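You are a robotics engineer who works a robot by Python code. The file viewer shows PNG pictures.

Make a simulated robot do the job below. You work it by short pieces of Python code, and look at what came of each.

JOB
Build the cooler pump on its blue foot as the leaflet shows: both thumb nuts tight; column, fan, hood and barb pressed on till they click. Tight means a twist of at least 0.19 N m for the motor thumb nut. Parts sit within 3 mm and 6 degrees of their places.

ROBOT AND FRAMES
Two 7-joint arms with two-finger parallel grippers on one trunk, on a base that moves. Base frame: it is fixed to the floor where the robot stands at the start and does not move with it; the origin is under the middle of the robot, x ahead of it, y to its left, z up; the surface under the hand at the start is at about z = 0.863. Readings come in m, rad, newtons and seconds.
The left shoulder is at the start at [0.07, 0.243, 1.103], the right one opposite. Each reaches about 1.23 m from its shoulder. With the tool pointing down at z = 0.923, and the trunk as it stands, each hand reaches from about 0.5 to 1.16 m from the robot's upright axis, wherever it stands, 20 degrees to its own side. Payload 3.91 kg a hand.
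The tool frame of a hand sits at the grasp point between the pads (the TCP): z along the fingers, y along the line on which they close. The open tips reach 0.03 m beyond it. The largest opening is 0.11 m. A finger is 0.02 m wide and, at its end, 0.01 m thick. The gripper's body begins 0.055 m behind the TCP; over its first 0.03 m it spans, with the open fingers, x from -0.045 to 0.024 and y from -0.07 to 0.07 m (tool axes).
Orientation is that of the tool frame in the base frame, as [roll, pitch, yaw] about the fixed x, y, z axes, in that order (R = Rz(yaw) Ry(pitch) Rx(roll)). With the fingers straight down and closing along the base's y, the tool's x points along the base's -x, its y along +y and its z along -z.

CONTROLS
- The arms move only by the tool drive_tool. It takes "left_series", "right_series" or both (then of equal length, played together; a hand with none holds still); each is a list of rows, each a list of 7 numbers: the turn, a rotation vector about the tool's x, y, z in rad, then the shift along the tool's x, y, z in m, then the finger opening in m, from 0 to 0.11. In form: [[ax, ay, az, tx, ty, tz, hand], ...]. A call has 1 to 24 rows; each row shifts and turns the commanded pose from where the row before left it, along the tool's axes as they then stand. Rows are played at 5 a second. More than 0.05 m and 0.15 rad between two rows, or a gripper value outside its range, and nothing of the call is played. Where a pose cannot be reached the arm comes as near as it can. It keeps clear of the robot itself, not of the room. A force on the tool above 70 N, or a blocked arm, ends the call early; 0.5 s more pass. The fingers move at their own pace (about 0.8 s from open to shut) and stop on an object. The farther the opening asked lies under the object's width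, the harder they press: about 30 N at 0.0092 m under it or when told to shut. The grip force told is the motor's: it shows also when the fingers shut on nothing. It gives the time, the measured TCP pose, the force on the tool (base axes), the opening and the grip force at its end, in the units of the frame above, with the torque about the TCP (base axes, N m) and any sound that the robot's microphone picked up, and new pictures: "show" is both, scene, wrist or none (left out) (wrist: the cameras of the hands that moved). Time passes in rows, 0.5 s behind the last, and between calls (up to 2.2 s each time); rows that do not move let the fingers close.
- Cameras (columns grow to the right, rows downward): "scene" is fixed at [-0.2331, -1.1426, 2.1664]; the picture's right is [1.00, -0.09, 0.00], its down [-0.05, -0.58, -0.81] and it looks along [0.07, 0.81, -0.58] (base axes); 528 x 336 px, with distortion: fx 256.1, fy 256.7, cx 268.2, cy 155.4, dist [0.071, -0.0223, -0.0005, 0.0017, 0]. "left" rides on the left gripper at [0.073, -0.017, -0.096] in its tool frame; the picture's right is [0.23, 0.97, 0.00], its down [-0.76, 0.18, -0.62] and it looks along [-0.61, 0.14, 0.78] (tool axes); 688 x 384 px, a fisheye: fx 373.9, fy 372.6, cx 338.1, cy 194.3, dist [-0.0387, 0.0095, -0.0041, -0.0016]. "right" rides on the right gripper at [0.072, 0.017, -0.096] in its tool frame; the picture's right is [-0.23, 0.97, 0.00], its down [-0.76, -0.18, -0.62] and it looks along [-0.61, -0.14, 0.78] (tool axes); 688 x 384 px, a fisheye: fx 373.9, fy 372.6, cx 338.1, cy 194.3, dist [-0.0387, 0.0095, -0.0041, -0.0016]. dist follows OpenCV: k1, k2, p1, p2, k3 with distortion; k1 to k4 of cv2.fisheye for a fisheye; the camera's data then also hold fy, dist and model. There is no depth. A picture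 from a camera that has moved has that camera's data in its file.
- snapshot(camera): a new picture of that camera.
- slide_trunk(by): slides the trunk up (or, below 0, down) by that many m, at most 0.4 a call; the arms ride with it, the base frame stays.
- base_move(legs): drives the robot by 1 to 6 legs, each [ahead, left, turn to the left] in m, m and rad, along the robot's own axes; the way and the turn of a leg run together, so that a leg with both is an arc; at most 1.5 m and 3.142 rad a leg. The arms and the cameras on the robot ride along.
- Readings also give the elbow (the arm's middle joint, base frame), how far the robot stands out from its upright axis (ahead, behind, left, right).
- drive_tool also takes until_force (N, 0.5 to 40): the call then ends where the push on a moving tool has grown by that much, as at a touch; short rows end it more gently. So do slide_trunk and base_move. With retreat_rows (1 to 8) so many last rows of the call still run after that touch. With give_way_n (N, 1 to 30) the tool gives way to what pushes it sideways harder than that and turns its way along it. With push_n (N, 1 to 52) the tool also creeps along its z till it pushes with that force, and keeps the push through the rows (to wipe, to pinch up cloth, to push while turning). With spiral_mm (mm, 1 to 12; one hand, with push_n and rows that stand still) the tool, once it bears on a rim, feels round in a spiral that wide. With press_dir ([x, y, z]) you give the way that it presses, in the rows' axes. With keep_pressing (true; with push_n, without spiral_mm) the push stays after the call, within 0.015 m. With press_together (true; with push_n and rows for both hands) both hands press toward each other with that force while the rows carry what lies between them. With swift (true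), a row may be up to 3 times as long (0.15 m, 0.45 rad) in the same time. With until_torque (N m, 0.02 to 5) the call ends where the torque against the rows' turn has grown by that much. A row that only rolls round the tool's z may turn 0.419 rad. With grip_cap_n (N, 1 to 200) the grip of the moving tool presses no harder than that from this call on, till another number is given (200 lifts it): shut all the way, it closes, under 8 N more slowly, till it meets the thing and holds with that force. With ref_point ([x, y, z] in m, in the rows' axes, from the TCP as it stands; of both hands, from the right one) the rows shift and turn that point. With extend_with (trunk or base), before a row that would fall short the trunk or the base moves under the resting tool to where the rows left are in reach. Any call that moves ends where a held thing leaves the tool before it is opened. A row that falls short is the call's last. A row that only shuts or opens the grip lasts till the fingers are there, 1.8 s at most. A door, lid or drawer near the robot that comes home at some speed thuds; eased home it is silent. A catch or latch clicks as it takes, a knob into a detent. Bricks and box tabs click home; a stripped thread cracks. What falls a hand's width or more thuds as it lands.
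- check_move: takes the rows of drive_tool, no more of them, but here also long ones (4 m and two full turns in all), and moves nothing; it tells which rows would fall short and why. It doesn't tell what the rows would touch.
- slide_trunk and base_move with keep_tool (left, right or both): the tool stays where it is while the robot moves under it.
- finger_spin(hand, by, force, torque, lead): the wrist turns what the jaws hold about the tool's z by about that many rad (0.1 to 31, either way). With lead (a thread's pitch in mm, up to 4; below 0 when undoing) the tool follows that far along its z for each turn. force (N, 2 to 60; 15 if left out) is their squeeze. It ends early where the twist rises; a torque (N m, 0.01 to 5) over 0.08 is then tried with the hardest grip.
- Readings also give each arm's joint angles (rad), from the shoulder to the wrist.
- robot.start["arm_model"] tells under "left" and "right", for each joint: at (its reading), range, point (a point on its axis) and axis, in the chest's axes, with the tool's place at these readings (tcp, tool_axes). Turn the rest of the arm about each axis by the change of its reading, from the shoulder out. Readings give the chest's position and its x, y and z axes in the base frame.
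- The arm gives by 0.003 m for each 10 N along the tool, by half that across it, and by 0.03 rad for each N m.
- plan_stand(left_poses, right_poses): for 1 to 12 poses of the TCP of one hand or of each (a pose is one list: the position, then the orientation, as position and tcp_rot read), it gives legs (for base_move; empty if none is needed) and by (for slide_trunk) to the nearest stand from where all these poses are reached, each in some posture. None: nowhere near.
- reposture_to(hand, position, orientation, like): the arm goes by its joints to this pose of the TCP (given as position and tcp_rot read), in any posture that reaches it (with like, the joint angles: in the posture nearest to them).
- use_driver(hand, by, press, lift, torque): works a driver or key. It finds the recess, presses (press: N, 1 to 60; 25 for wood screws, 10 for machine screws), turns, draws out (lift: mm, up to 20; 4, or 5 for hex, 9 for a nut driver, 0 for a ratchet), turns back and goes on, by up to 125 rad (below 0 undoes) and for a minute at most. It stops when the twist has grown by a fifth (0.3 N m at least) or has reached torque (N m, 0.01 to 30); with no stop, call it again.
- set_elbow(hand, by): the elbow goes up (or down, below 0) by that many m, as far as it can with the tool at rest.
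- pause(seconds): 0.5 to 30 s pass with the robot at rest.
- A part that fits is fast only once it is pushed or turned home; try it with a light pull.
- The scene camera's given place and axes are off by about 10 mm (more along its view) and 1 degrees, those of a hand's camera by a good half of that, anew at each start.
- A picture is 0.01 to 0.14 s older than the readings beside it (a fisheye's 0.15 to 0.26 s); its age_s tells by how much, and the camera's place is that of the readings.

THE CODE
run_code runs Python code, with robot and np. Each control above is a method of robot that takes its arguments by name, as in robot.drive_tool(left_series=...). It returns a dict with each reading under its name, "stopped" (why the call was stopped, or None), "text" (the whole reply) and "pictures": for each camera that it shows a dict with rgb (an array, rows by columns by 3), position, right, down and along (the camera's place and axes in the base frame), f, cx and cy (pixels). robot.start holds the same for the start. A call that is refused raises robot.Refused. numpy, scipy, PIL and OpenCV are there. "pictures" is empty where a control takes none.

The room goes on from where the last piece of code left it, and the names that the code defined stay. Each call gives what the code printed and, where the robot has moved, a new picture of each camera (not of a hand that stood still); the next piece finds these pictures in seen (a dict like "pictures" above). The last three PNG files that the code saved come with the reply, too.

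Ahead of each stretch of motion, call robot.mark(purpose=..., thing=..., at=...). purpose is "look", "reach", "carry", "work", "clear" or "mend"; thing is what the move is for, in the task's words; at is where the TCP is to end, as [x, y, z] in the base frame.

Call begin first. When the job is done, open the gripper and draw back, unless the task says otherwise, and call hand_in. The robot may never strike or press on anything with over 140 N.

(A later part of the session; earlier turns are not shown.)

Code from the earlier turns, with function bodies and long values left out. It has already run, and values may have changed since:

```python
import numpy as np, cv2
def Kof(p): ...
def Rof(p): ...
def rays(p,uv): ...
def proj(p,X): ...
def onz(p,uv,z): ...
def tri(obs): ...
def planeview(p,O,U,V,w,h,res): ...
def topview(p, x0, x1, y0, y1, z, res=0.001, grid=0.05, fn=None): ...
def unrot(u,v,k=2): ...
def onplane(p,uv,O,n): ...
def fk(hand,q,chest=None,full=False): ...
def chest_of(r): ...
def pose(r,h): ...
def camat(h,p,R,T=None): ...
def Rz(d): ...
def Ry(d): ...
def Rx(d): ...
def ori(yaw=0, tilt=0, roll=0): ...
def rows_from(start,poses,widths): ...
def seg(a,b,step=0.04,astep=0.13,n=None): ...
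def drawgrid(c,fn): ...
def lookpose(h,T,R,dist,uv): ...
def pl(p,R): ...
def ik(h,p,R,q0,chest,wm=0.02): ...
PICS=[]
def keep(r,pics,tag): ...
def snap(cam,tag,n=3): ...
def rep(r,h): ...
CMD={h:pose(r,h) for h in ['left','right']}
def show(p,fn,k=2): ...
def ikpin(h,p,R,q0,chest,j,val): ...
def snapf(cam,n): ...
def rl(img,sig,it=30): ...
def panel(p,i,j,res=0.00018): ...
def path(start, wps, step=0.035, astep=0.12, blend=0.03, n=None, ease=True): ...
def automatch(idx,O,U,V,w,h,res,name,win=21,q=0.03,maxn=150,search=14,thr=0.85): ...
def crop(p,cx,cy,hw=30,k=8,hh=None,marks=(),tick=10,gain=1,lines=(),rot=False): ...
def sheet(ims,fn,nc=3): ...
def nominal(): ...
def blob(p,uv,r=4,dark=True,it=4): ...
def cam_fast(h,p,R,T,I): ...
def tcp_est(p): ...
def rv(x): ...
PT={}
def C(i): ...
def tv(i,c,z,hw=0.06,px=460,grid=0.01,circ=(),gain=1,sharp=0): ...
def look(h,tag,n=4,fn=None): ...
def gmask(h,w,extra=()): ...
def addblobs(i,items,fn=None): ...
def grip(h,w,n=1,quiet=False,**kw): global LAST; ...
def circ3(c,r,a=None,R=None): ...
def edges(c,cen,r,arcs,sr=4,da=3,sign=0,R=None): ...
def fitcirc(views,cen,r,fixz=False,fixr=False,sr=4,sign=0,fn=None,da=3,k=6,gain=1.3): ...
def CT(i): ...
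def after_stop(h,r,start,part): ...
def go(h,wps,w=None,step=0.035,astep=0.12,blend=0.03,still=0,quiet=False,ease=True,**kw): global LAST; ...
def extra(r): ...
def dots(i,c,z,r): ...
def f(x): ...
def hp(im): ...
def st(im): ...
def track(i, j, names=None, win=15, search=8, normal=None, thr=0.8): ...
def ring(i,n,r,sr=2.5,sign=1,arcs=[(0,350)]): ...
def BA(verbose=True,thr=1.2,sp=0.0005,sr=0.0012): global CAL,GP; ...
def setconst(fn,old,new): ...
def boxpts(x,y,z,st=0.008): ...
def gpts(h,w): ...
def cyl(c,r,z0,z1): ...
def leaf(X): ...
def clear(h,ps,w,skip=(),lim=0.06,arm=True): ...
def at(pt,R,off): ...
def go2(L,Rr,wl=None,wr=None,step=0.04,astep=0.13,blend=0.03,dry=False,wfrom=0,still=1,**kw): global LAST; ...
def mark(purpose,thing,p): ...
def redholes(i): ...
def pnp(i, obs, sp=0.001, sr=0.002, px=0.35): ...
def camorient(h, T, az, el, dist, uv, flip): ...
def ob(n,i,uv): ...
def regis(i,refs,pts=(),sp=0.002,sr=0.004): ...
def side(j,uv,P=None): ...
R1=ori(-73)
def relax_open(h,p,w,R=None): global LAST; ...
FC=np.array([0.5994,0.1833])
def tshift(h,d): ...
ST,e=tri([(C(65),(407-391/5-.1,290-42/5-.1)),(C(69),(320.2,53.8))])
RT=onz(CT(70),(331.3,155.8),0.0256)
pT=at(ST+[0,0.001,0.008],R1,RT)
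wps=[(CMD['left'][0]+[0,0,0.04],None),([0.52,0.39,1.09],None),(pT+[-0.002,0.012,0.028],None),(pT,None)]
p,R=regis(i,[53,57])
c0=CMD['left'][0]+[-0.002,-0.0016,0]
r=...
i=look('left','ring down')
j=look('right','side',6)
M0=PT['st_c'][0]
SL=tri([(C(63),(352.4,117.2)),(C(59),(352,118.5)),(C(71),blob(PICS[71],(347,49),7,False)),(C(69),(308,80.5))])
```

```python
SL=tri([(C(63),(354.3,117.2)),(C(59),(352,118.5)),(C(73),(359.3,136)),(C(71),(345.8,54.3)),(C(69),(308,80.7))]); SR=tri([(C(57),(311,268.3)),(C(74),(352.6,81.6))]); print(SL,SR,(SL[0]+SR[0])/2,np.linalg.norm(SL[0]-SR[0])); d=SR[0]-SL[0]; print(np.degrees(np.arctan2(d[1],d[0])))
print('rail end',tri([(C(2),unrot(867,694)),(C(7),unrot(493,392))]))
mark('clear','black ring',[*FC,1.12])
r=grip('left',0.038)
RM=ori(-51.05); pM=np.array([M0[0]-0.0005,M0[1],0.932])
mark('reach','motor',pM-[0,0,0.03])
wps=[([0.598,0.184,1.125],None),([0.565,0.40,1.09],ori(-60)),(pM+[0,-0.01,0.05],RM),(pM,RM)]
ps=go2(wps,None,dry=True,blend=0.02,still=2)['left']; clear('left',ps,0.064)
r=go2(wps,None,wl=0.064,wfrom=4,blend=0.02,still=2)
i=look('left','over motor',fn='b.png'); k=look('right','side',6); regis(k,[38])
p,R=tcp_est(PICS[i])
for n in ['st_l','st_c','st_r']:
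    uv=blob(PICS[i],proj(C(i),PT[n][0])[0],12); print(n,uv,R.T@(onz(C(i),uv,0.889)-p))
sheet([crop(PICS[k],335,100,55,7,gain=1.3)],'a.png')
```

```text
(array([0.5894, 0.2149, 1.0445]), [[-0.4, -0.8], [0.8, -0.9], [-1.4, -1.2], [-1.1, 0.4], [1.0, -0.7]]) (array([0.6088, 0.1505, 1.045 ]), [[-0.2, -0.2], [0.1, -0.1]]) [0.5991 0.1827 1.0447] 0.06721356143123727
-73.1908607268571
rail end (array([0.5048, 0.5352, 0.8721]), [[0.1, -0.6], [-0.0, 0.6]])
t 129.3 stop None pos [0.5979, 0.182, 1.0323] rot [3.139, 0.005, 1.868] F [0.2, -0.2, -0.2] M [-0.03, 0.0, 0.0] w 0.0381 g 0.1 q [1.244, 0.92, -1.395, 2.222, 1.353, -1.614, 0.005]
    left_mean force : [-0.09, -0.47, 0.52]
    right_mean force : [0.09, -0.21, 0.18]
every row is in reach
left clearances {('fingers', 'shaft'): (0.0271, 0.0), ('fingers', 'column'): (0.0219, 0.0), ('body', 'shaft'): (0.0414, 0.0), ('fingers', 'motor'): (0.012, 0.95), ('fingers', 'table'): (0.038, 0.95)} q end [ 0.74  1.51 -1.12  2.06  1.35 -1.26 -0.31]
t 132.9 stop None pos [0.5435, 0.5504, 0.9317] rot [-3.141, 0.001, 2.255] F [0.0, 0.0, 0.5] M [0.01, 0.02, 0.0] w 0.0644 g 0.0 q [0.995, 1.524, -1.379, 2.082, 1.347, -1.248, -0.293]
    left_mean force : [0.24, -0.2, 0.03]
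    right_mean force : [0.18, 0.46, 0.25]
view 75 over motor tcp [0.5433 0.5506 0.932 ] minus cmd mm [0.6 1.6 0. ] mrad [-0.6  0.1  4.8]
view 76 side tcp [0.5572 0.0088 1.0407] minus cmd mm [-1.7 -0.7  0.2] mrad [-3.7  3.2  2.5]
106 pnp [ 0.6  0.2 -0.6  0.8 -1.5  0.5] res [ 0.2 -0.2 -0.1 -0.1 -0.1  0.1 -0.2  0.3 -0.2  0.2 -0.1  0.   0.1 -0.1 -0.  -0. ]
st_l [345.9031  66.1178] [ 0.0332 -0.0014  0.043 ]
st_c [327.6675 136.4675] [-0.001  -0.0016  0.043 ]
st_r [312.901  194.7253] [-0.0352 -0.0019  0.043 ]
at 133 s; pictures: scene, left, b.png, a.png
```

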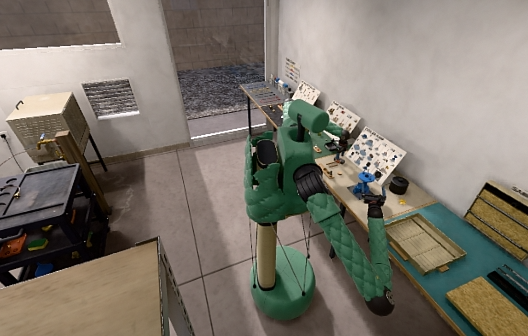

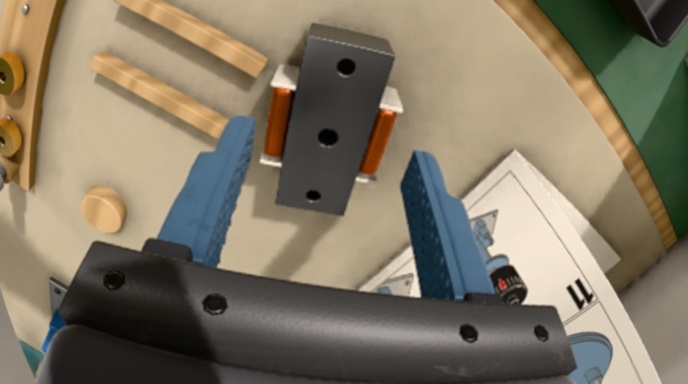

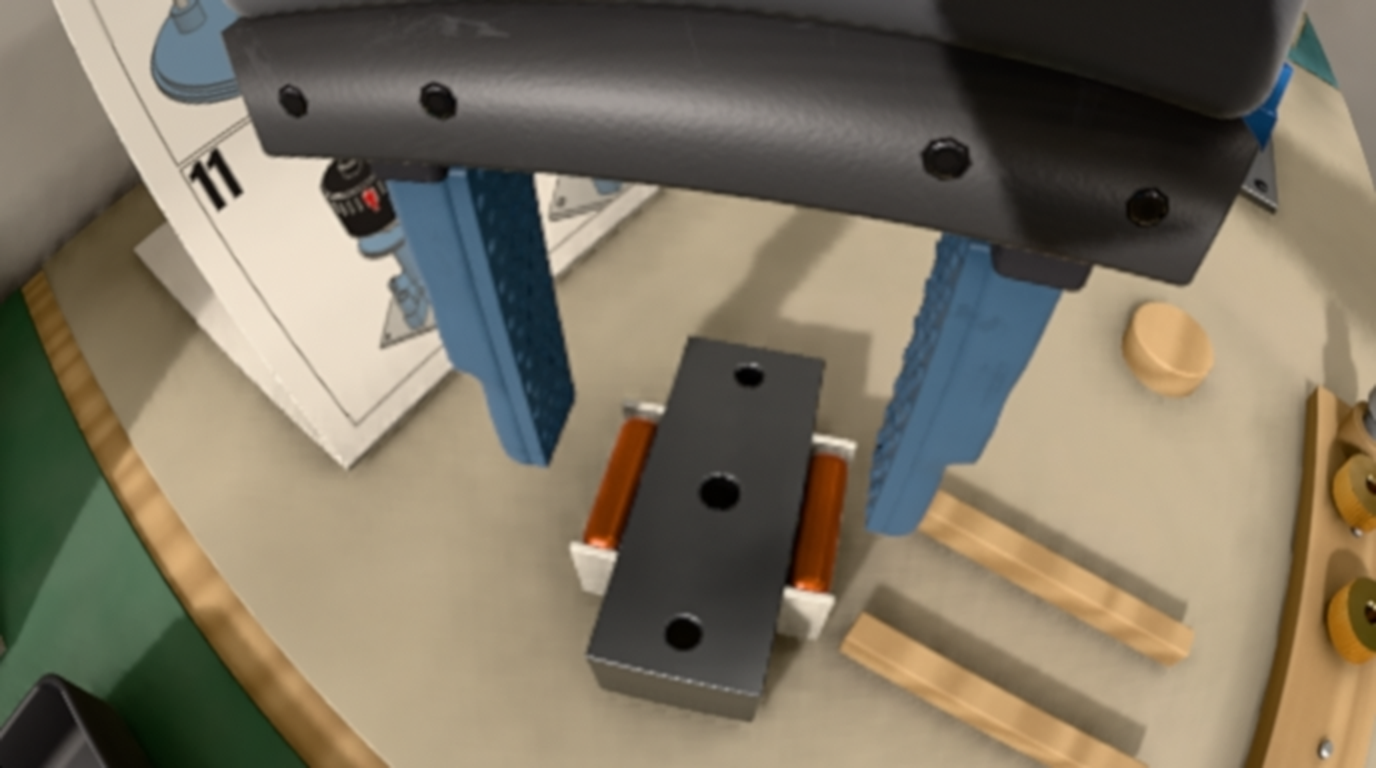

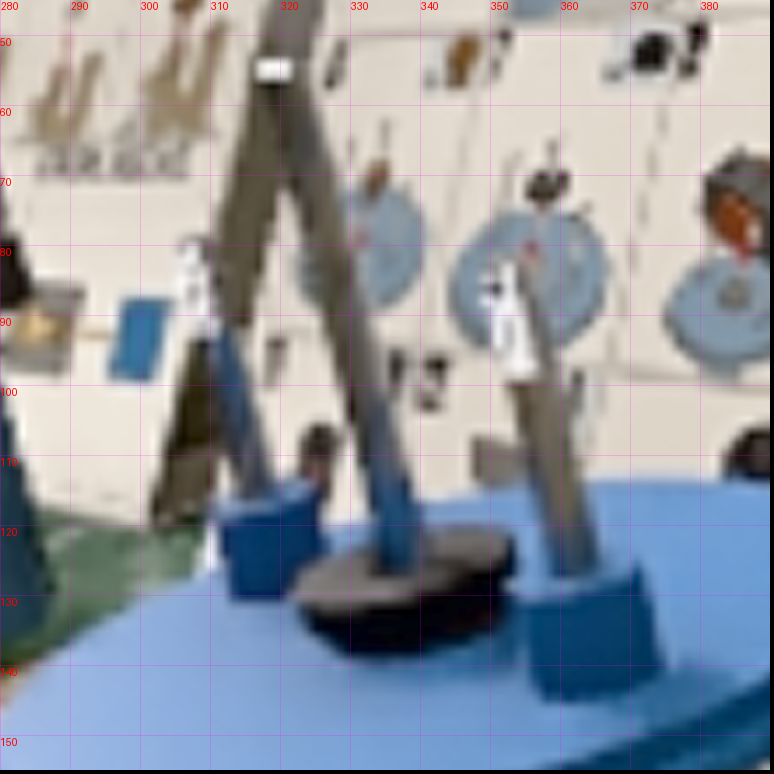

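```python
r=go('left',[(tshift('left',[-0.001,-0.0016,0.012]),Rz(-0.35)@RM),(tshift('left',[-0.001,-0.0016,0.029]),Rz(-0.35)@RM)],step=0.011,blend=0.002)
r=grip('left',0.0,grip_cap_n=200)
i=look('left','motor gripped'); p,R=tcp_est(PICS[i]); MH={}
for n in ['st_l','st_c','st_r']:
    uv=blob(PICS[i],proj(C(i),PT[n][0])[0],15); MH[n]=R.T@(onz(C(i),uv,0.889)-p); print(n,uv,MH[n])
MDN=R.T@[0,0,-1.]
```

```text
t 133.9 stop None pos [0.5421, 0.5492, 0.9043] rot [-3.14, 0.0, 2.247] F [0.3, 0.5, 0.7] M [0.01, -0.03, 0.01] w 0.0644 g 0.0 q [0.962, 1.504, -1.396, 2.065, 1.316, -1.208, -0.291]
   err mm [-0.1  2.1  1.3] deg [-0.06  0.07  0.14]
t 135.0 stop None pos [0.5434, 0.5485, 0.9041] rot [-3.14, 0.0, 2.244] F [0.2, 1.0, 1.6] M [0.13, 0.25, -0.06] w 0.0557 g 30.1 q [0.962, 1.504, -1.395, 2.065, 1.316, -1.21, -0.293]
    left_mean force : [1.5, 0.31, 1.45]
    right_mean force : [-0.05, 0.12, -0.12]
view 77 motor gripped tcp [0.5435 0.5489 0.9041] minus cmd mm [1.3 1.7 1.1] mrad [-1.5  0.8  0.7]
st_l [352.3376  90.4056] [ 0.0344 -0.      0.0151]
st_c [331.0121 170.9498] [0.0003 0.0001 0.0151]
st_r [314.4961 232.9881] [-0.0339  0.0001  0.0151]
at 135 s; pictures: scene, left
```

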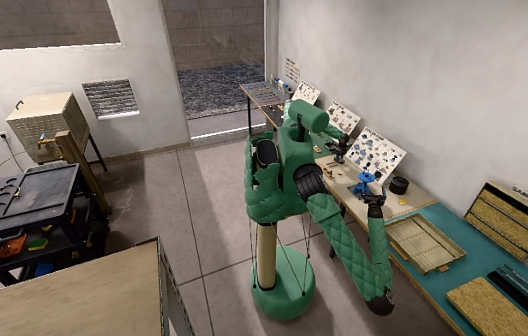

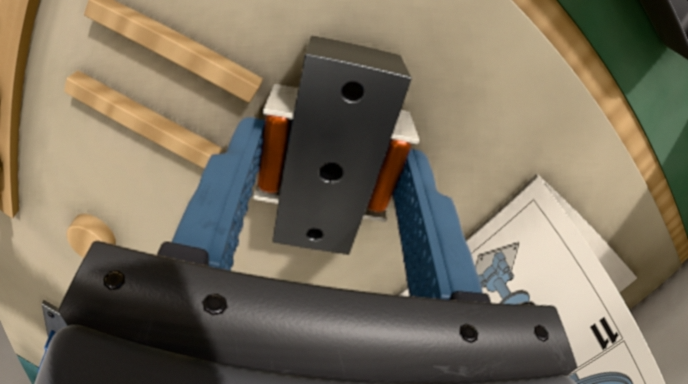

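```python
ST=side(76,(319.2,53.6),[0.598,0.183,1]); print(ST)
RM2=ori(-73.3); pT=np.array([ST[0]-0.0007,0.183,1.118])
mark('carry','motor',[*FC,1.052])
wps=[(CMD['left'][0]+[0,0,0.05],None),([0.575,0.38,1.125],ori(-66)),(pT+[-0.002,0.012,0.03],RM2),(pT,RM2)]
r=go2(wps,None,blend=0.02,step=0.032,still=2)
i=look('left','motor over shaft'); j=look('right','side',6); regis(j,[38]); PICS[i]['mask']=gmask('left',0.056,[boxpts((-.046,.046),(-.03,.03),(0.014,0.042))]); p,R=regis(i,[53,57])
for n,X in zip(['st_l','st_c','st_r'],(SL[0],ST,SR[0])): print(n,blob(PICS[i],proj(CT(i),MH[n])[0],15),p+R@(MH[n]+[0,0,0.026])-X)
print(R[:,2])
sheet([crop(PICS[j],320,55,60,9,gain=1.4,marks=proj(C(j),[ST]+[p+R@(MH[n]+[0,0,0.026]) for n in MH]+[p+R@[a,b_,0.041] for a in (-.045,.045) for b_ in (-.018,.018)]))],'a.png')
```

```text
[0.5973 0.1832 1.0669]
t 139.1 stop None pos [0.5975, 0.1846, 1.1192] rot [3.137, 0.0, 1.864] F [0.8, -0.8, -6.3] M [0.0, 0.04, 0.01] w 0.0557 g 30.3 q [1.342, 0.918, -1.316, 2.243, 1.492, -1.71, 0.024]
    left_mean force : [0.4, 0.2, -6.24]
    right_mean force : [-0.07, -0.11, 0.08]
view 78 motor over shaft tcp [0.5975 0.1847 1.1187] minus cmd mm [1.  1.7 0.7] mrad [ 1.1 -4.6  1.2]
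view 79 side tcp [0.5579 0.0075 1.0405] minus cmd mm [-1.1 -2.  -0. ] mrad [-2.9  3.6  3. ]
90 pnp [-0.4  0.1  0.4  0.1 -1.4  2.2] res [-0.1 -0.2 -0.  -0.  -0.   0.2 -0.   0.1  0.1 -0.1  0.  -0.   0.1  0.   0.1 -0.1]
59 pnp [-0.  -0.4  0.3 -1.2 -0.2  1.3] res [ 0.  -0.1 -0.1 -0.2  0.2 -0.  -0.4 -0.3  0.1  0.1  0.   0.   0.1  0.3  0.3 -0.1]
st_l [352.1113  91.3836] [-0.0017  0.0024  0.0334]
st_c [331.0499 171.484 ] [0.0005 0.0015 0.011 ]
st_r [314.2842 233.5458] [-0.0012  0.0014  0.033 ]
[ 0.0048 -0.0001 -1.    ]
at 139 s; pictures: scene, left, a.png
```

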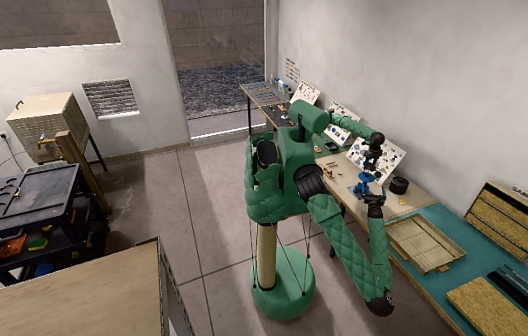

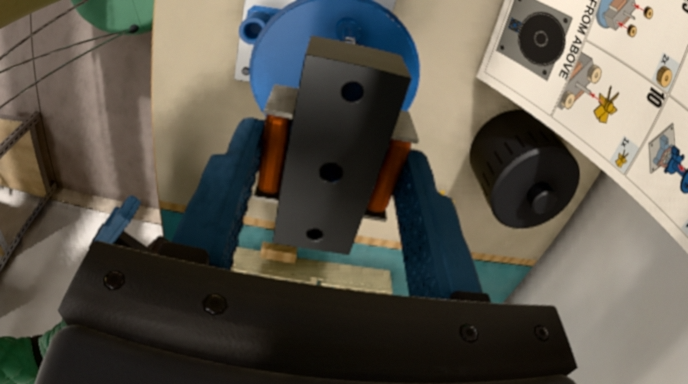

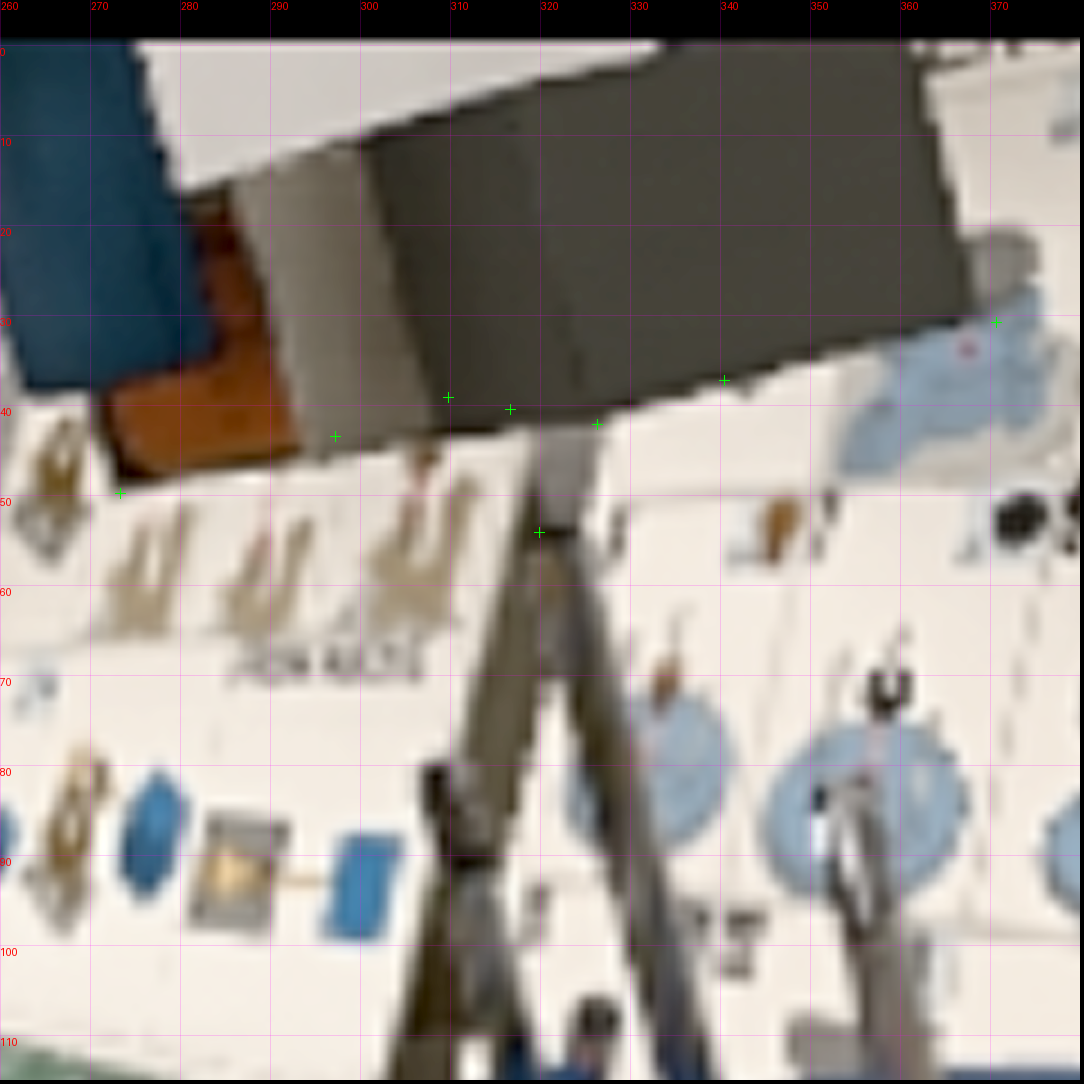

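```python
RM3=rv([0,0.0042,0])@CMD['left'][1]; c0=CMD['left'][0]+[0.0001,-0.0013,0]
r=go('left',[(c0-[0,0,0.005],RM3),(c0-[0,0,0.017],RM3),(c0+[0.0015,-0.0002,-0.027],RM3),(c0+[0.0015,-0.0002,-0.072],RM3)],step=0.0035,blend=0.001,until_force=4)
i=look('left','motor down'); j=look('right','side',6); regis(j,[38]); PICS[i]['mask']=PICS[78]['mask']; p,R=regis(i,[53,57])
for n,X in zip(['st_l','st_c','st_r'],(SL[0],ST,SR[0])): print(n,p+R@(MH[n]+[-0.0003,0,0.026])-X)
sheet([crop(PICS[i],332,150,90,4,hh=130,gain=1.5,rot=True),crop(PICS[j],330,95,65,8,gain=1.4)],'a.png')
```

```text
t 142.1 stop stopped in row 12 (left hand): the force on the tool changed by as much as was asked; the commanded pose now lies on the row's line, as far along as the tool got pos [0.5991, 0.1819, 1.0851] rot [-3.139, -0.004, 1.865] F [-0.3, 0.9, -6.8] M [0.05, 0.01, 0.02] w 0.0557 g 30.2 q [1.299, 0.913, -1.34, 2.232, 1.443, -1.686, 0.017]
   err mm [ 0.9  0.4 39.1] deg [ 0.18 -0.03  0.16]
view 80 motor down tcp [0.5992 0.182  1.0851] minus cmd mm [1.1 0.5 0. ] mrad [2.6 0.9 3.5]
view 81 side tcp [0.5581 0.0079 1.0405] minus cmd mm [-0.9 -1.5 -0. ] mrad [-3.   3.7  3.2]
101 pnp [-0.2  0.5 -0.2  0.2 -1.5  0.2] res [ 0.2 -0.2 -0.1 -0.2 -0.1  0.1 -0.2  0.2 -0.1  0.1 -0.1 -0.   0.   0.1 -0.  -0. ]
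45 pnp [ 0.1 -0.  -0.4  0.2  0.  -0.3] res [ 0.  -0.  -0.1 -0.2  0.1 -0.  -0.2 -0.1  0.1  0.2  0.   0.   0.2  0.2  0.2 -0.1]
st_l [-0.0002 -0.0002 -0.0007]
st_c [ 0.002  -0.001  -0.0233]
st_r [ 0.0003 -0.0011 -0.0015]
at 142 s; pictures: scene, left
```

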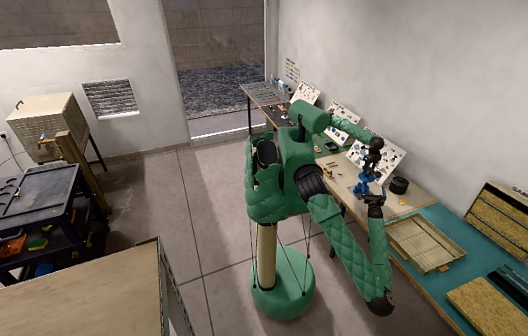

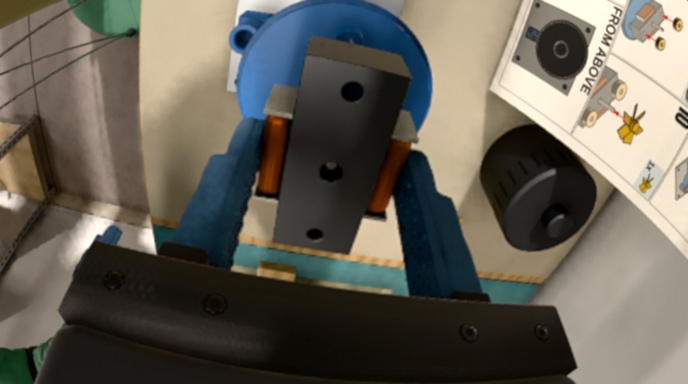

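```python
mark('work','motor',[*FC,1.052])
r=go('left',[(CMD['left'][0]+[-0.0001,0.0007,0],None),(CMD['left'][0]+[-0.0001,0.0007,-0.038],None)],step=0.0025,blend=0,until_force=6)
if r['stopped'] and r['left_position'][2]>1.075:
    r=robot.drive_tool(left_series=[[0,0,0,0,0,0,0.0]]*2,push_n=6,spiral_mm=1.5); LAST=r; rep(r,'left'); extra(r); CMD['left']=pose(r,'left')
i=look('left','motor down'); j=look('right','side',6); regis(j,[38]); PICS[i]['mask']=PICS[78]['mask']; p,R=regis(i,[53,57])
for n,X in zip(['st_l','st_c','st_r'],(SL[0],ST,SR[0])): print(n,p+R@(MH[n]+[-0.0003,0,0.026])-X)
sheet([crop(PICS[i],332,150,90,4,hh=130,gain=1.5,rot=True),crop(PICS[j],330,95,65,8,gain=1.4)],'b.png')
```

```text
t 145.9 stop stopped in row 17 (left hand): the force on the tool changed by as much as was asked; the commanded pose now lies on the row's line, as far along as the tool got pos [0.5982, 0.1819, 1.0523] rot [-3.139, -0.003, 1.865] F [-0.6, 1.3, -5.2] M [0.04, 0.0, 0.0] w 0.0557 g 30.2 q [1.255, 0.913, -1.361, 2.224, 1.389, -1.653, 0.007]
   err mm [ 0.1 -0.3  5.2] deg [ 0.12 -0.05  0.16]
view 82 motor down tcp [0.599  0.1824 1.0522] minus cmd mm [ 0.9  0.2 -0.1] mrad [ 1.6 -0.9  3.2]
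view 83 side tcp [0.558  0.0079 1.0405] minus cmd mm [-1.  -1.6 -0.1] mrad [-3.   3.6  3.1]
96 pnp [ 0.1  0.1  0.1  0.2 -0.8  1.3] res [ 0.2 -0.2 -0.1 -0.1 -0.   0.1 -0.   0.1 -0.   0.   0.1 -0.   0.  -0.  -0.   0. ]
45 pnp [ 0.3 -0.3 -0.5 -0.3 -0.1 -0.2] res [-0.  -0.1 -0.2 -0.3  0.1 -0.  -0.2 -0.   0.2  0.2  0.   0.  -0.   0.1  0.2 -0.1]
st_l [-0.0002 -0.0001 -0.0338]
st_c [ 0.002  -0.001  -0.0563]
st_r [ 0.0003 -0.001  -0.0344]
at 146 s; pictures: scene, left
```

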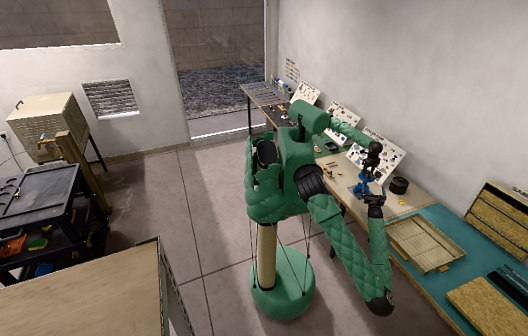

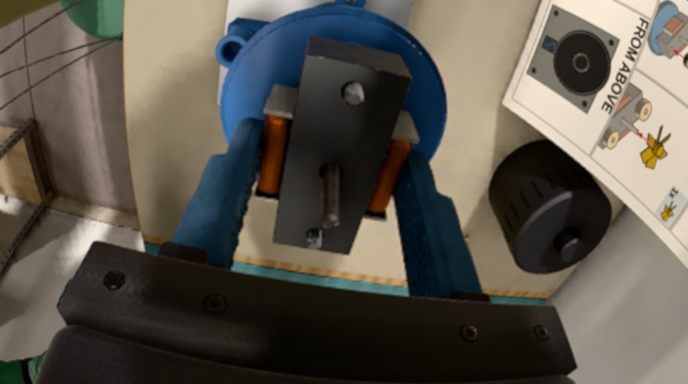

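View /workdir/runs/start0/b.png

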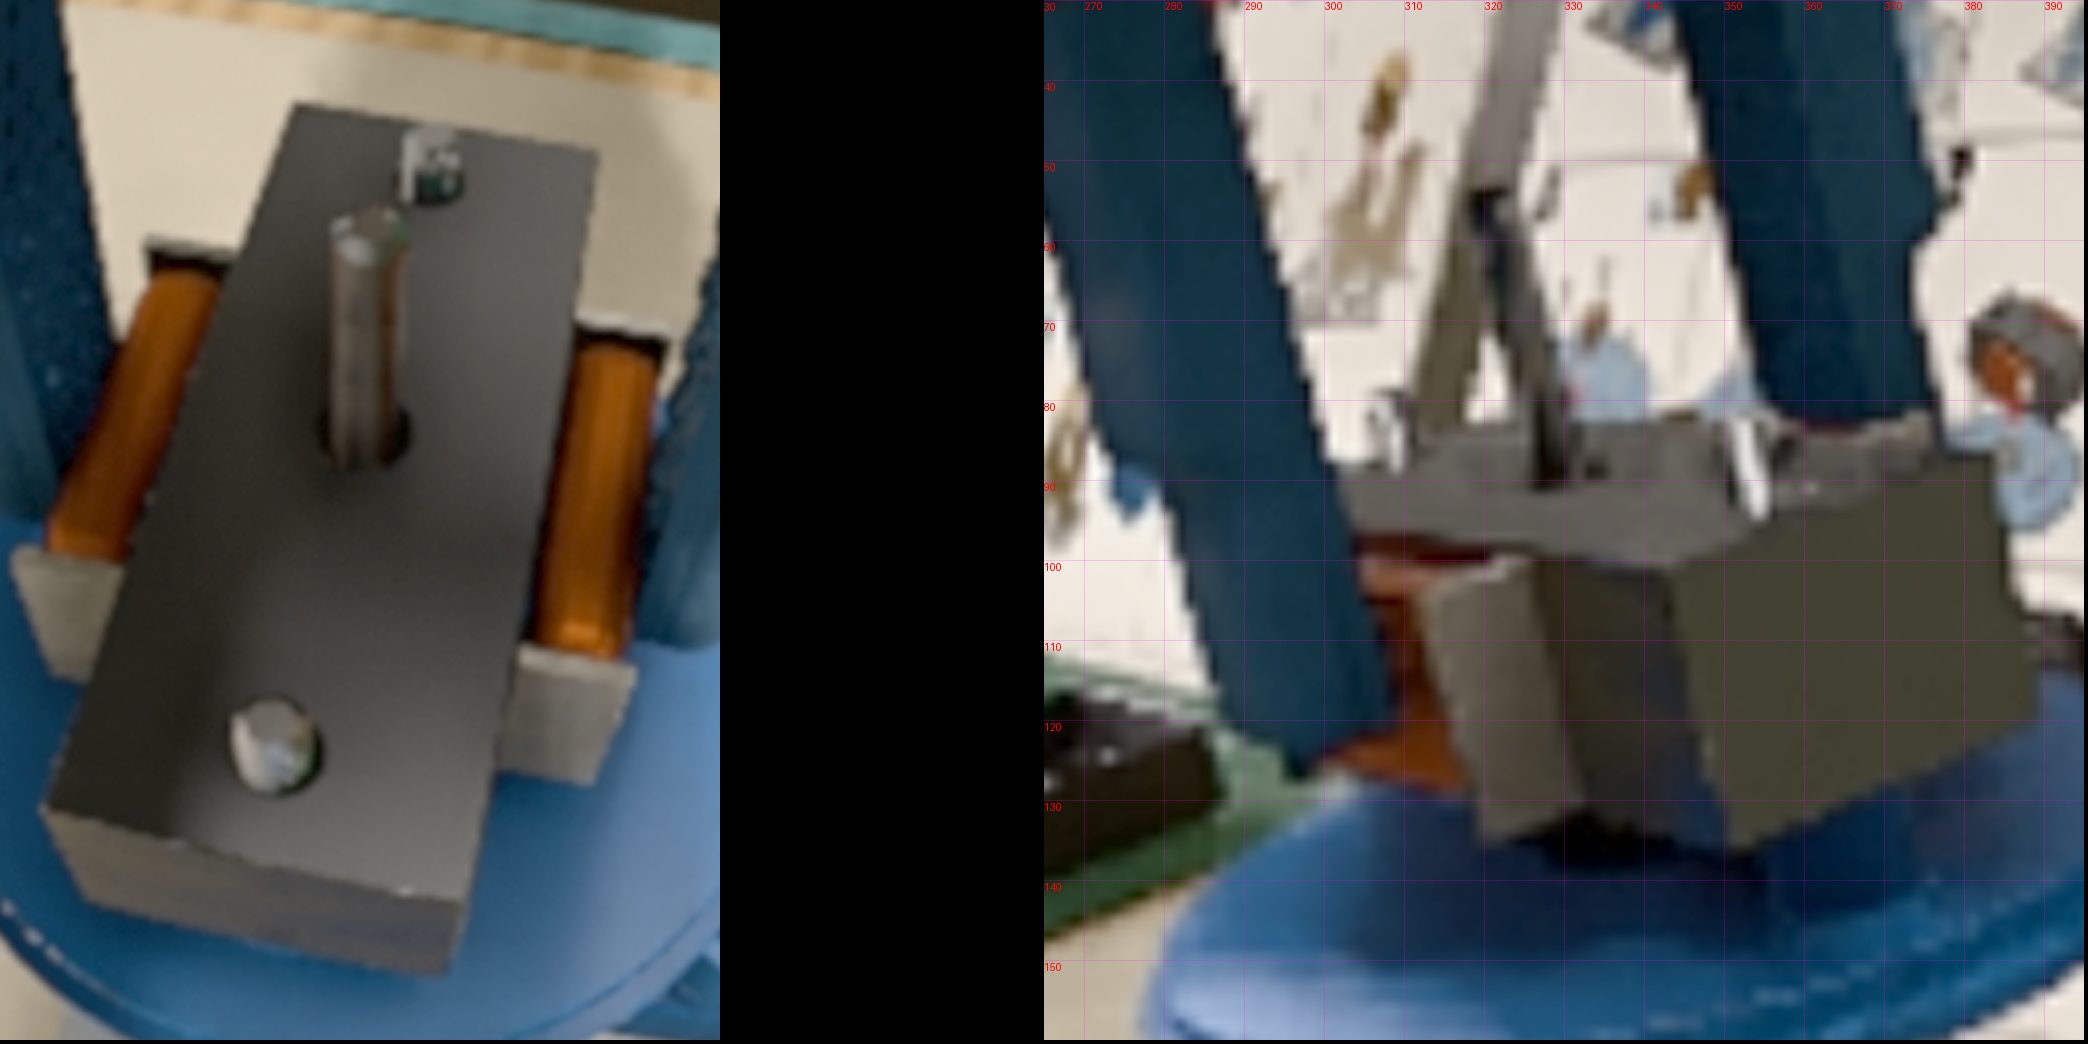

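```python
mark('clear','motor',[*FC,1.12])
r=grip('left',0.068)
NA=PT['nutA'][0]; RN=ori(-28); pN=np.array([NA[0]-0.0008,NA[1]-0.0003,0.93])
mark('reach','thumb nut',pN-[0,0,0.02])
wps=[([0.598,0.184,1.125],None),([0.52,0.37,1.085],ori(-50)),([0.40,0.43,0.975],RN),(pN,RN)]
ps=go2(wps,None,dry=True,blend=0.02,still=2)['left']
r=go2(wps,None,wl=0.04,wfrom=4,blend=0.02,still=2)
i=look('left','over nut A'); k=look('right','side',6); regis(k,[38])
x=fitcirc([(i,[(-110,55)])],NA,0.013,fixz=True,sr=5); p,R=tcp_est(PICS[i]); print(R.T@(x[:3]-p))
sheet([crop(PICS[i],332,135,50,8,gain=1.2,lines=[proj(C(i),circ3(x[:3]-[0,0,d],x[3],np.linspace(2.3,2.6,5))) for d in (0,0.008,0.010)]),crop(PICS[k],335,100,60,7,gain=1.3)],'a.png')
```

```text
t 147.5 stop None pos [0.5987, 0.1818, 1.052] rot [-3.137, -0.003, 1.865] F [0.0, 0.6, 0.4] M [0.0, 0.03, 0.02] w 0.0679 g 0.1 q [1.255, 0.913, -1.361, 2.222, 1.389, -1.653, 0.003]
    left_mean force : [-0.19, 0.6, -0.67]
    right_mean force : [-0.1, 0.0, 0.1]
every row is in reach
t 151.5 stop None pos [0.3885, 0.4321, 0.9292] rot [-3.141, 0.001, 2.652] F [0.4, 0.0, 0.1] M [0.02, -0.04, 0.0] w 0.0397 g 0.0 q [0.902, 1.609, -1.463, 2.471, 1.122, -1.213, 0.457]
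    left_mean force : [-0.07, -0.12, -0.09]
    right_mean force : [-0.09, -0.07, -0.07]
view 84 over nut A tcp [0.3888 0.4326 0.9293] minus cmd mm [ 1.  -0.  -0.7] mrad [-0.2 -0.8 -0.1]
view 85 side tcp [0.5575 0.0081 1.041 ] minus cmd mm [-1.5 -1.4  0.5] mrad [-4.3  3.2  3.1]
90 pnp [ 0.3  0.6 -0.5  1.3 -1.2  0.7] res [-0.1 -0.  -0.   0.  -0.1  0.2 -0.  -0.   0.1 -0.2  0.1  0.   0.1 -0.1  0.2 -0.2]
circle [0.3888 0.4356 0.8861 0.0147] n [55] rms px 0.74
[0.0014 0.0026 0.0432]
at 152 s; pictures: scene, left, a.png
```

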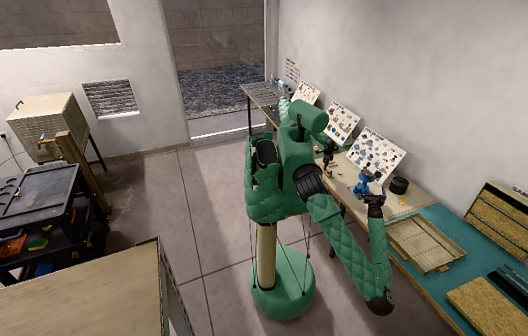

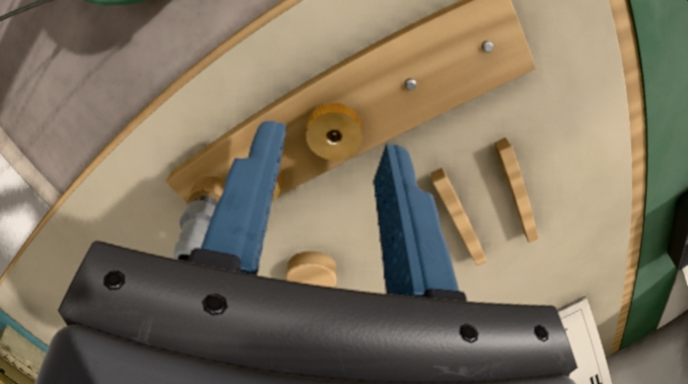

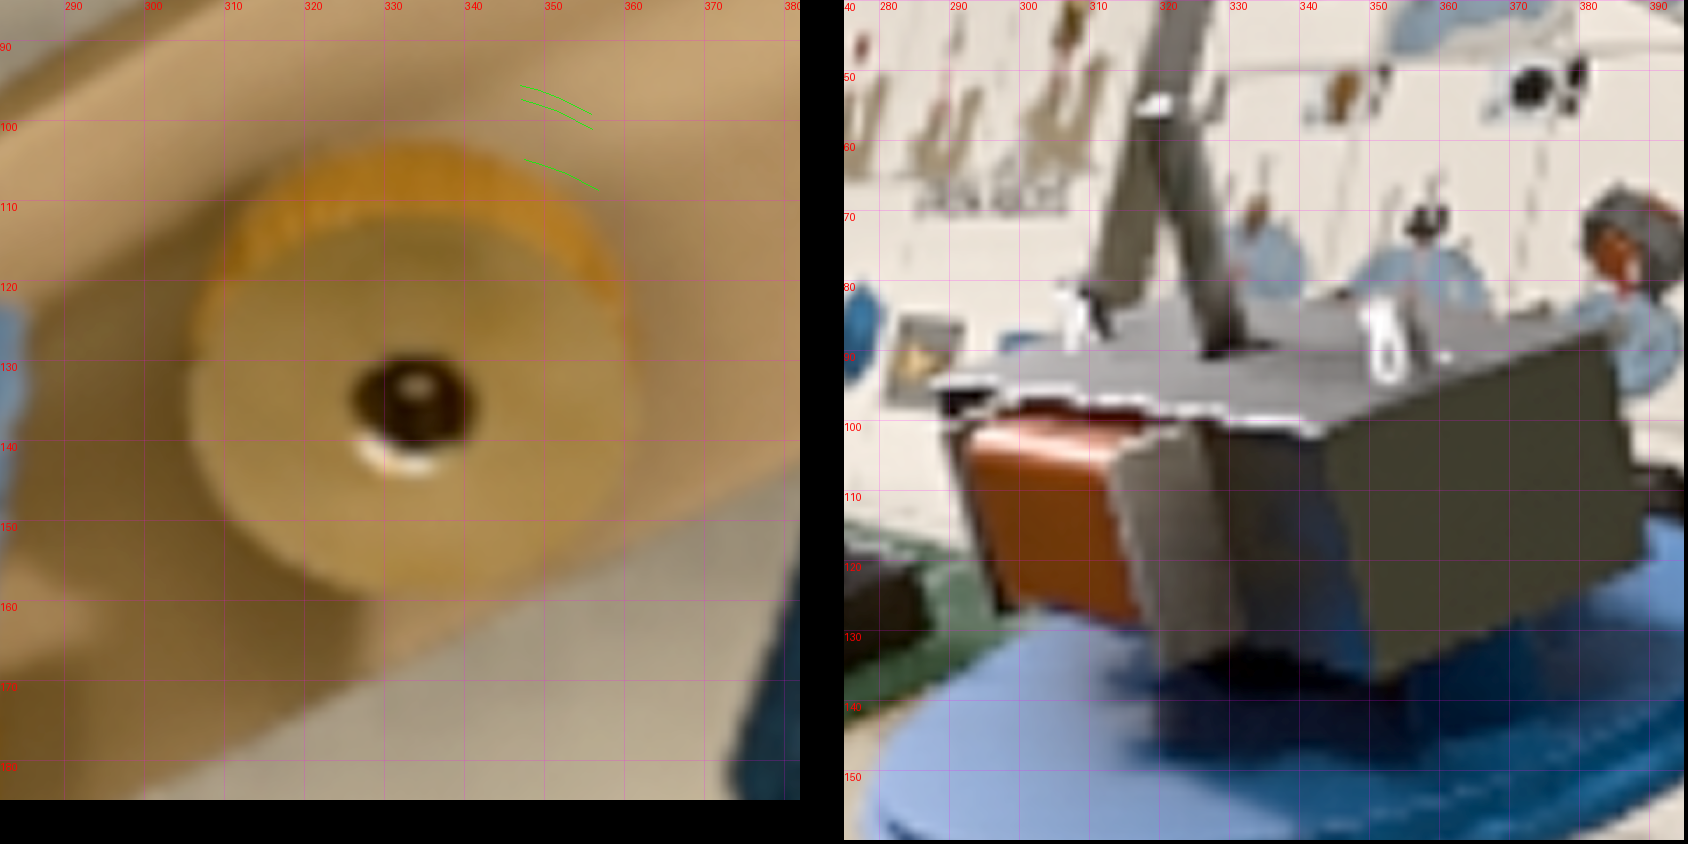

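```python
p,R=tcp_est(PICS[84]); d=R.T@(onz(C(84),(333.7,135.9),NA[2])-p); print(d)
r=go('left',[(tshift('left',[d[0],d[1],d[2]-0.0235]),None)],step=0.008)
r=grip('left',0.0,grip_cap_n=18)
i=look('left','nut A gripped')
sheet([crop(PICS[i],332,155,45,8,gain=1.2,marks=proj(CT(i),[0,0,0.0235]))],'a.png')
```

```text
[-0.0002  0.001   0.0432]
t 152.6 stop None pos [0.3907, 0.4324, 0.909] rot [-3.141, 0.001, 2.652] F [-0.3, -0.1, 0.9] M [-0.01, 0.01, 0.01] w 0.0397 g 0.0 q [0.876, 1.592, -1.48, 2.449, 1.086, -1.187, 0.464]
   err mm [ 2.2 -1.  -1.3] deg [-0.06 -0.03 -0.05]
t 154.0 stop None pos [0.39, 0.4333, 0.9085] rot [3.138, -0.001, 2.65] F [0.4, 1.4, 0.0] M [0.0, 0.02, 0.02] w 0.0234 g 18.0 q [0.874, 1.592, -1.478, 2.449, 1.08, -1.189, 0.466]
    left_mean force : [0.06, -0.1, 0.02]
    right_mean force : [0.14, -0.32, 0.15]
view 86 nut A gripped tcp [0.3894 0.4334 0.9084] minus cmd mm [ 1. -0. -2.] mrad [ 2.9 -1.4 -2.3]
at 154 s; pictures: scene, left, a.png
```

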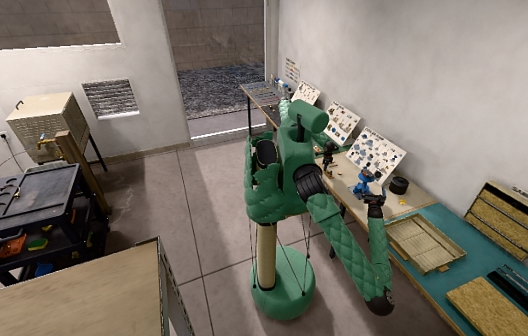

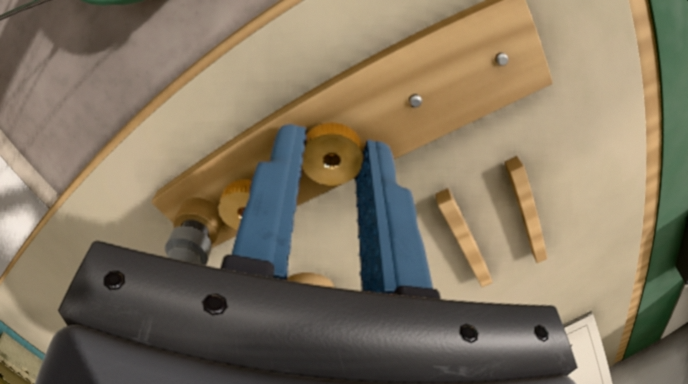

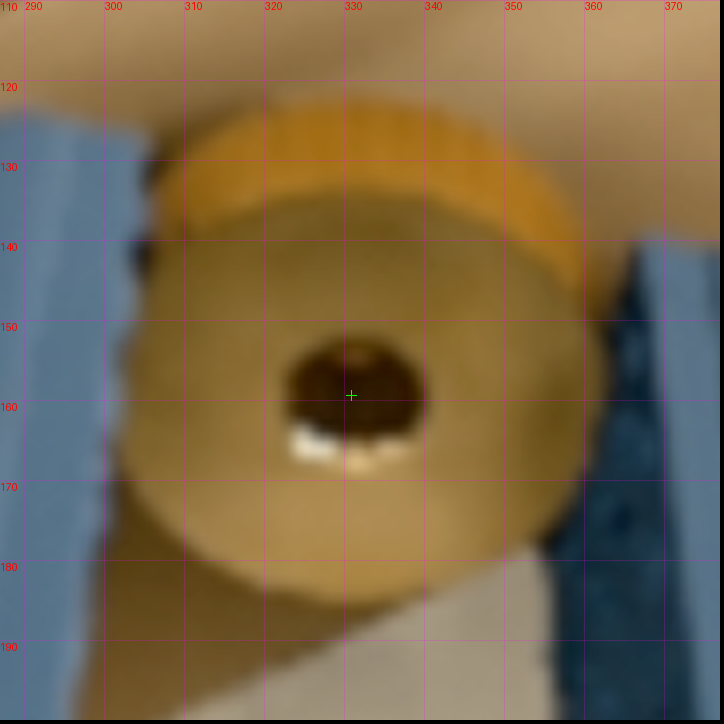

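```python
NT=onz(CT(86),(331.2,159.3),0.0225); print(NT); NT[2]=0.0325
STL=np.array([0.5893,0.2151,1.0447]); STR=np.array([0.6089,0.1501,1.0447])
pT=at(STL+[-0.0008,-0.0006,0.006],RN,NT)
mark('carry','thumb nut',pT-[0,0,0.008])
wps=[(CMD['left'][0]+[0.002,0,0.04],None),([0.51,0.37,1.07],None),(pT+[-0.003,0.012,0.032],None),(pT,None)]
ps=go2(wps,None,dry=True,blend=0.015,step=0.032,still=2)
r=go2(wps,None,blend=0.015,step=0.032,still=2)
i=look('left','nut over stud'); j=look('right','side',6); regis(j,[38]); PICS[i]['mask']=gmask('left',0.024); p,R=regis(i,[53,57,17,19]); print(p+R@NT-STL,R[:,2])
sheet([crop(PICS[i],332,140,65,6,gain=1.4,marks=proj(C(i),[STL,p+R@NT])),crop(PICS[j],308,75,35,12,gain=1.4,marks=proj(C(j),[STL,p+R@NT]))],'a.png')
```

```text
[ 0.0007 -0.      0.0225]
every row is in reach
t 158.4 stop None pos [0.5894, 0.2146, 1.0834] rot [3.137, 0.001, 2.654] F [0.3, 0.8, 0.3] M [0.02, 0.0, 0.0] w 0.0234 g 18.0 q [1.269, 0.983, -1.314, 2.262, 1.435, -1.679, 0.759]
    left_mean force : [0.05, -0.16, -0.24]
    right_mean force : [-0.04, 0.03, 0.11]
view 87 nut over stud tcp [0.589  0.2147 1.0833] minus cmd mm [-0.1  0.5  0.1] mrad [ 3.8 -3.2  0.7]
view 88 side tcp [0.557  0.0082 1.0404] minus cmd mm [-1.9 -1.2 -0.1] mrad [-2.8  2.7  3.3]
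95 pnp [ 0.2 -0.2 -0.2  1.  -1.7 -0.5] res [ 0.2 -0.2 -0.1 -0.1 -0.1 -0.  -0.1  0.2 -0.1  0.   0.  -0.   0.   0.2 -0.   0.1]
120 pnp [ 1.1 -1.1 -0.2 -1.7  2.8 -1.9] res [ 0.1  0.   0.1 -0.1  0.  -0.   0.2  0.1  0.1 -0.2  0.1  0.1  0.2  0.2 -0.2 -0. ]
[ 0.0002 -0.0011  0.0059] [ 0.0004  0.0021 -1.    ]
at 158 s; pictures: scene, left, a.png
```

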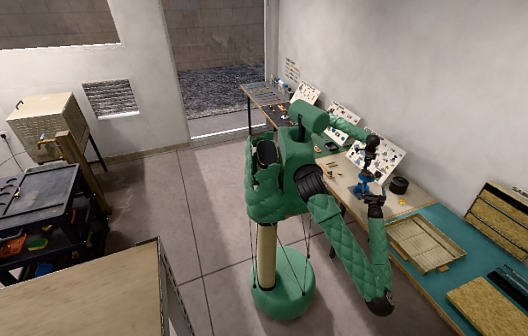

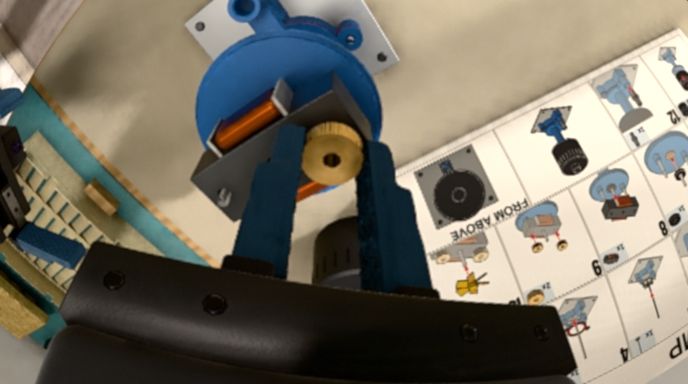

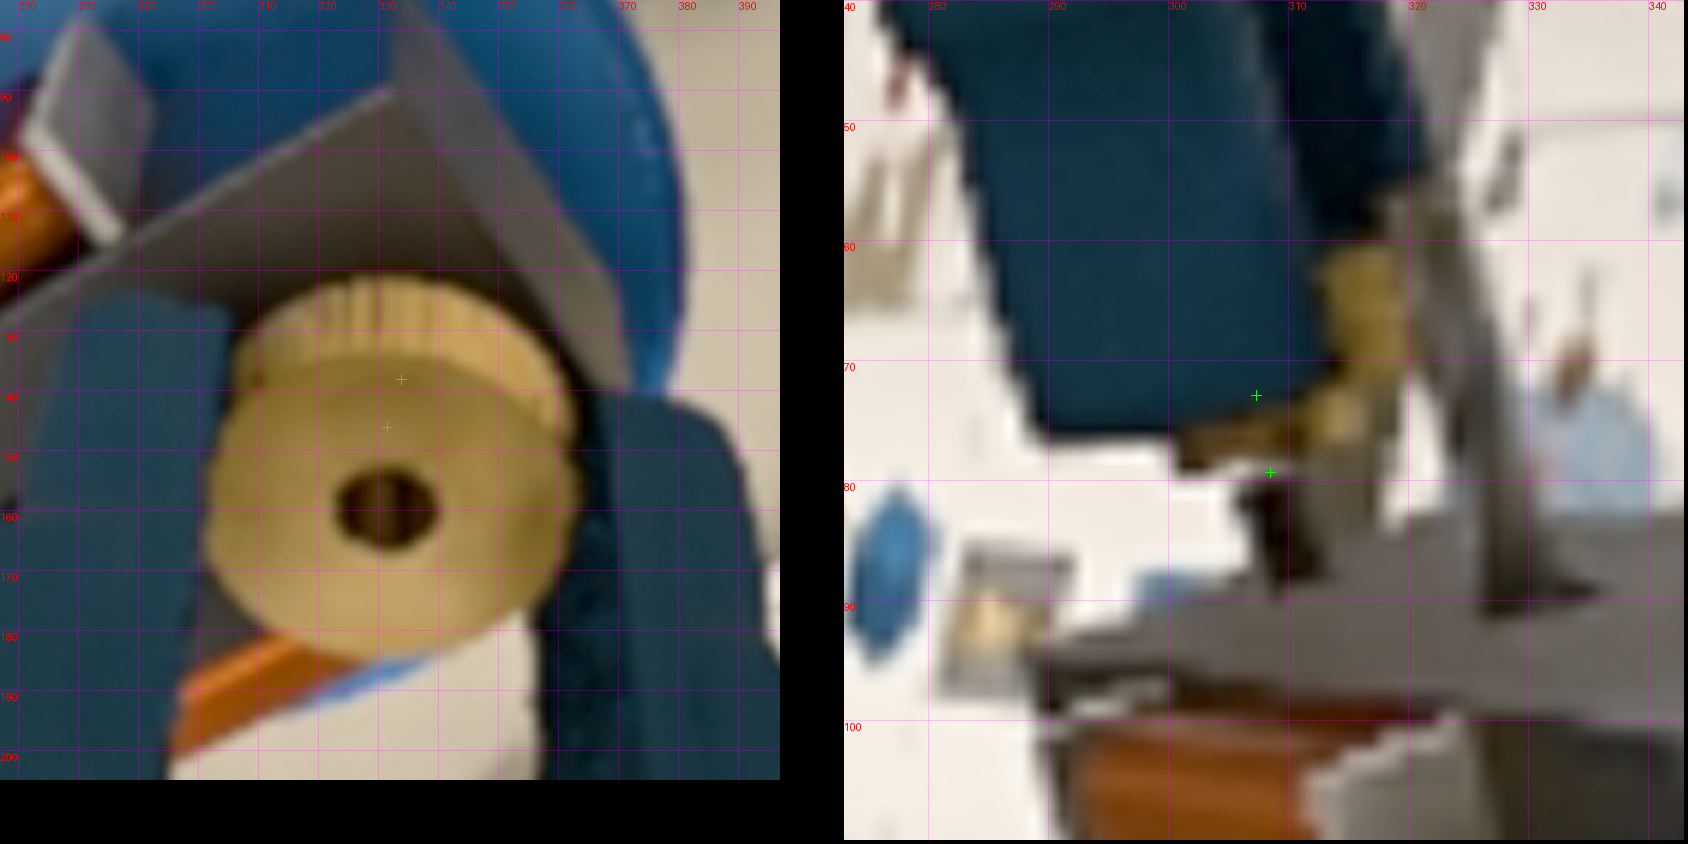

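```python
uv=proj(C(87),STR); uv2=proj(C(87),PT['pinL'][0]); uv3=proj(C(87),PT['pl_bl'][0])
sheet([crop(PICS[87],*uv[0],14,16,gain=1.5,marks=uv),crop(PICS[87],*uv2[0],14,16,gain=1.5,marks=uv2),crop(PICS[87],*uv3[0],14,16,gain=1.5,marks=uv3),crop(PICS[87],538,262,48,7,rot=True),crop(PICS[73],640,140,48,7)],'b.png')
x=fitcirc([(87,[(65,85),(235,258)])],[*FC,0.996],0.0545,fixz=True,fixr=True,sr=3)
```

```text
circle [0.5985 0.1835 0.996  0.0545] n [15] rms px 0.25
at 158 s; pictures: none, as the robot has not moved
```

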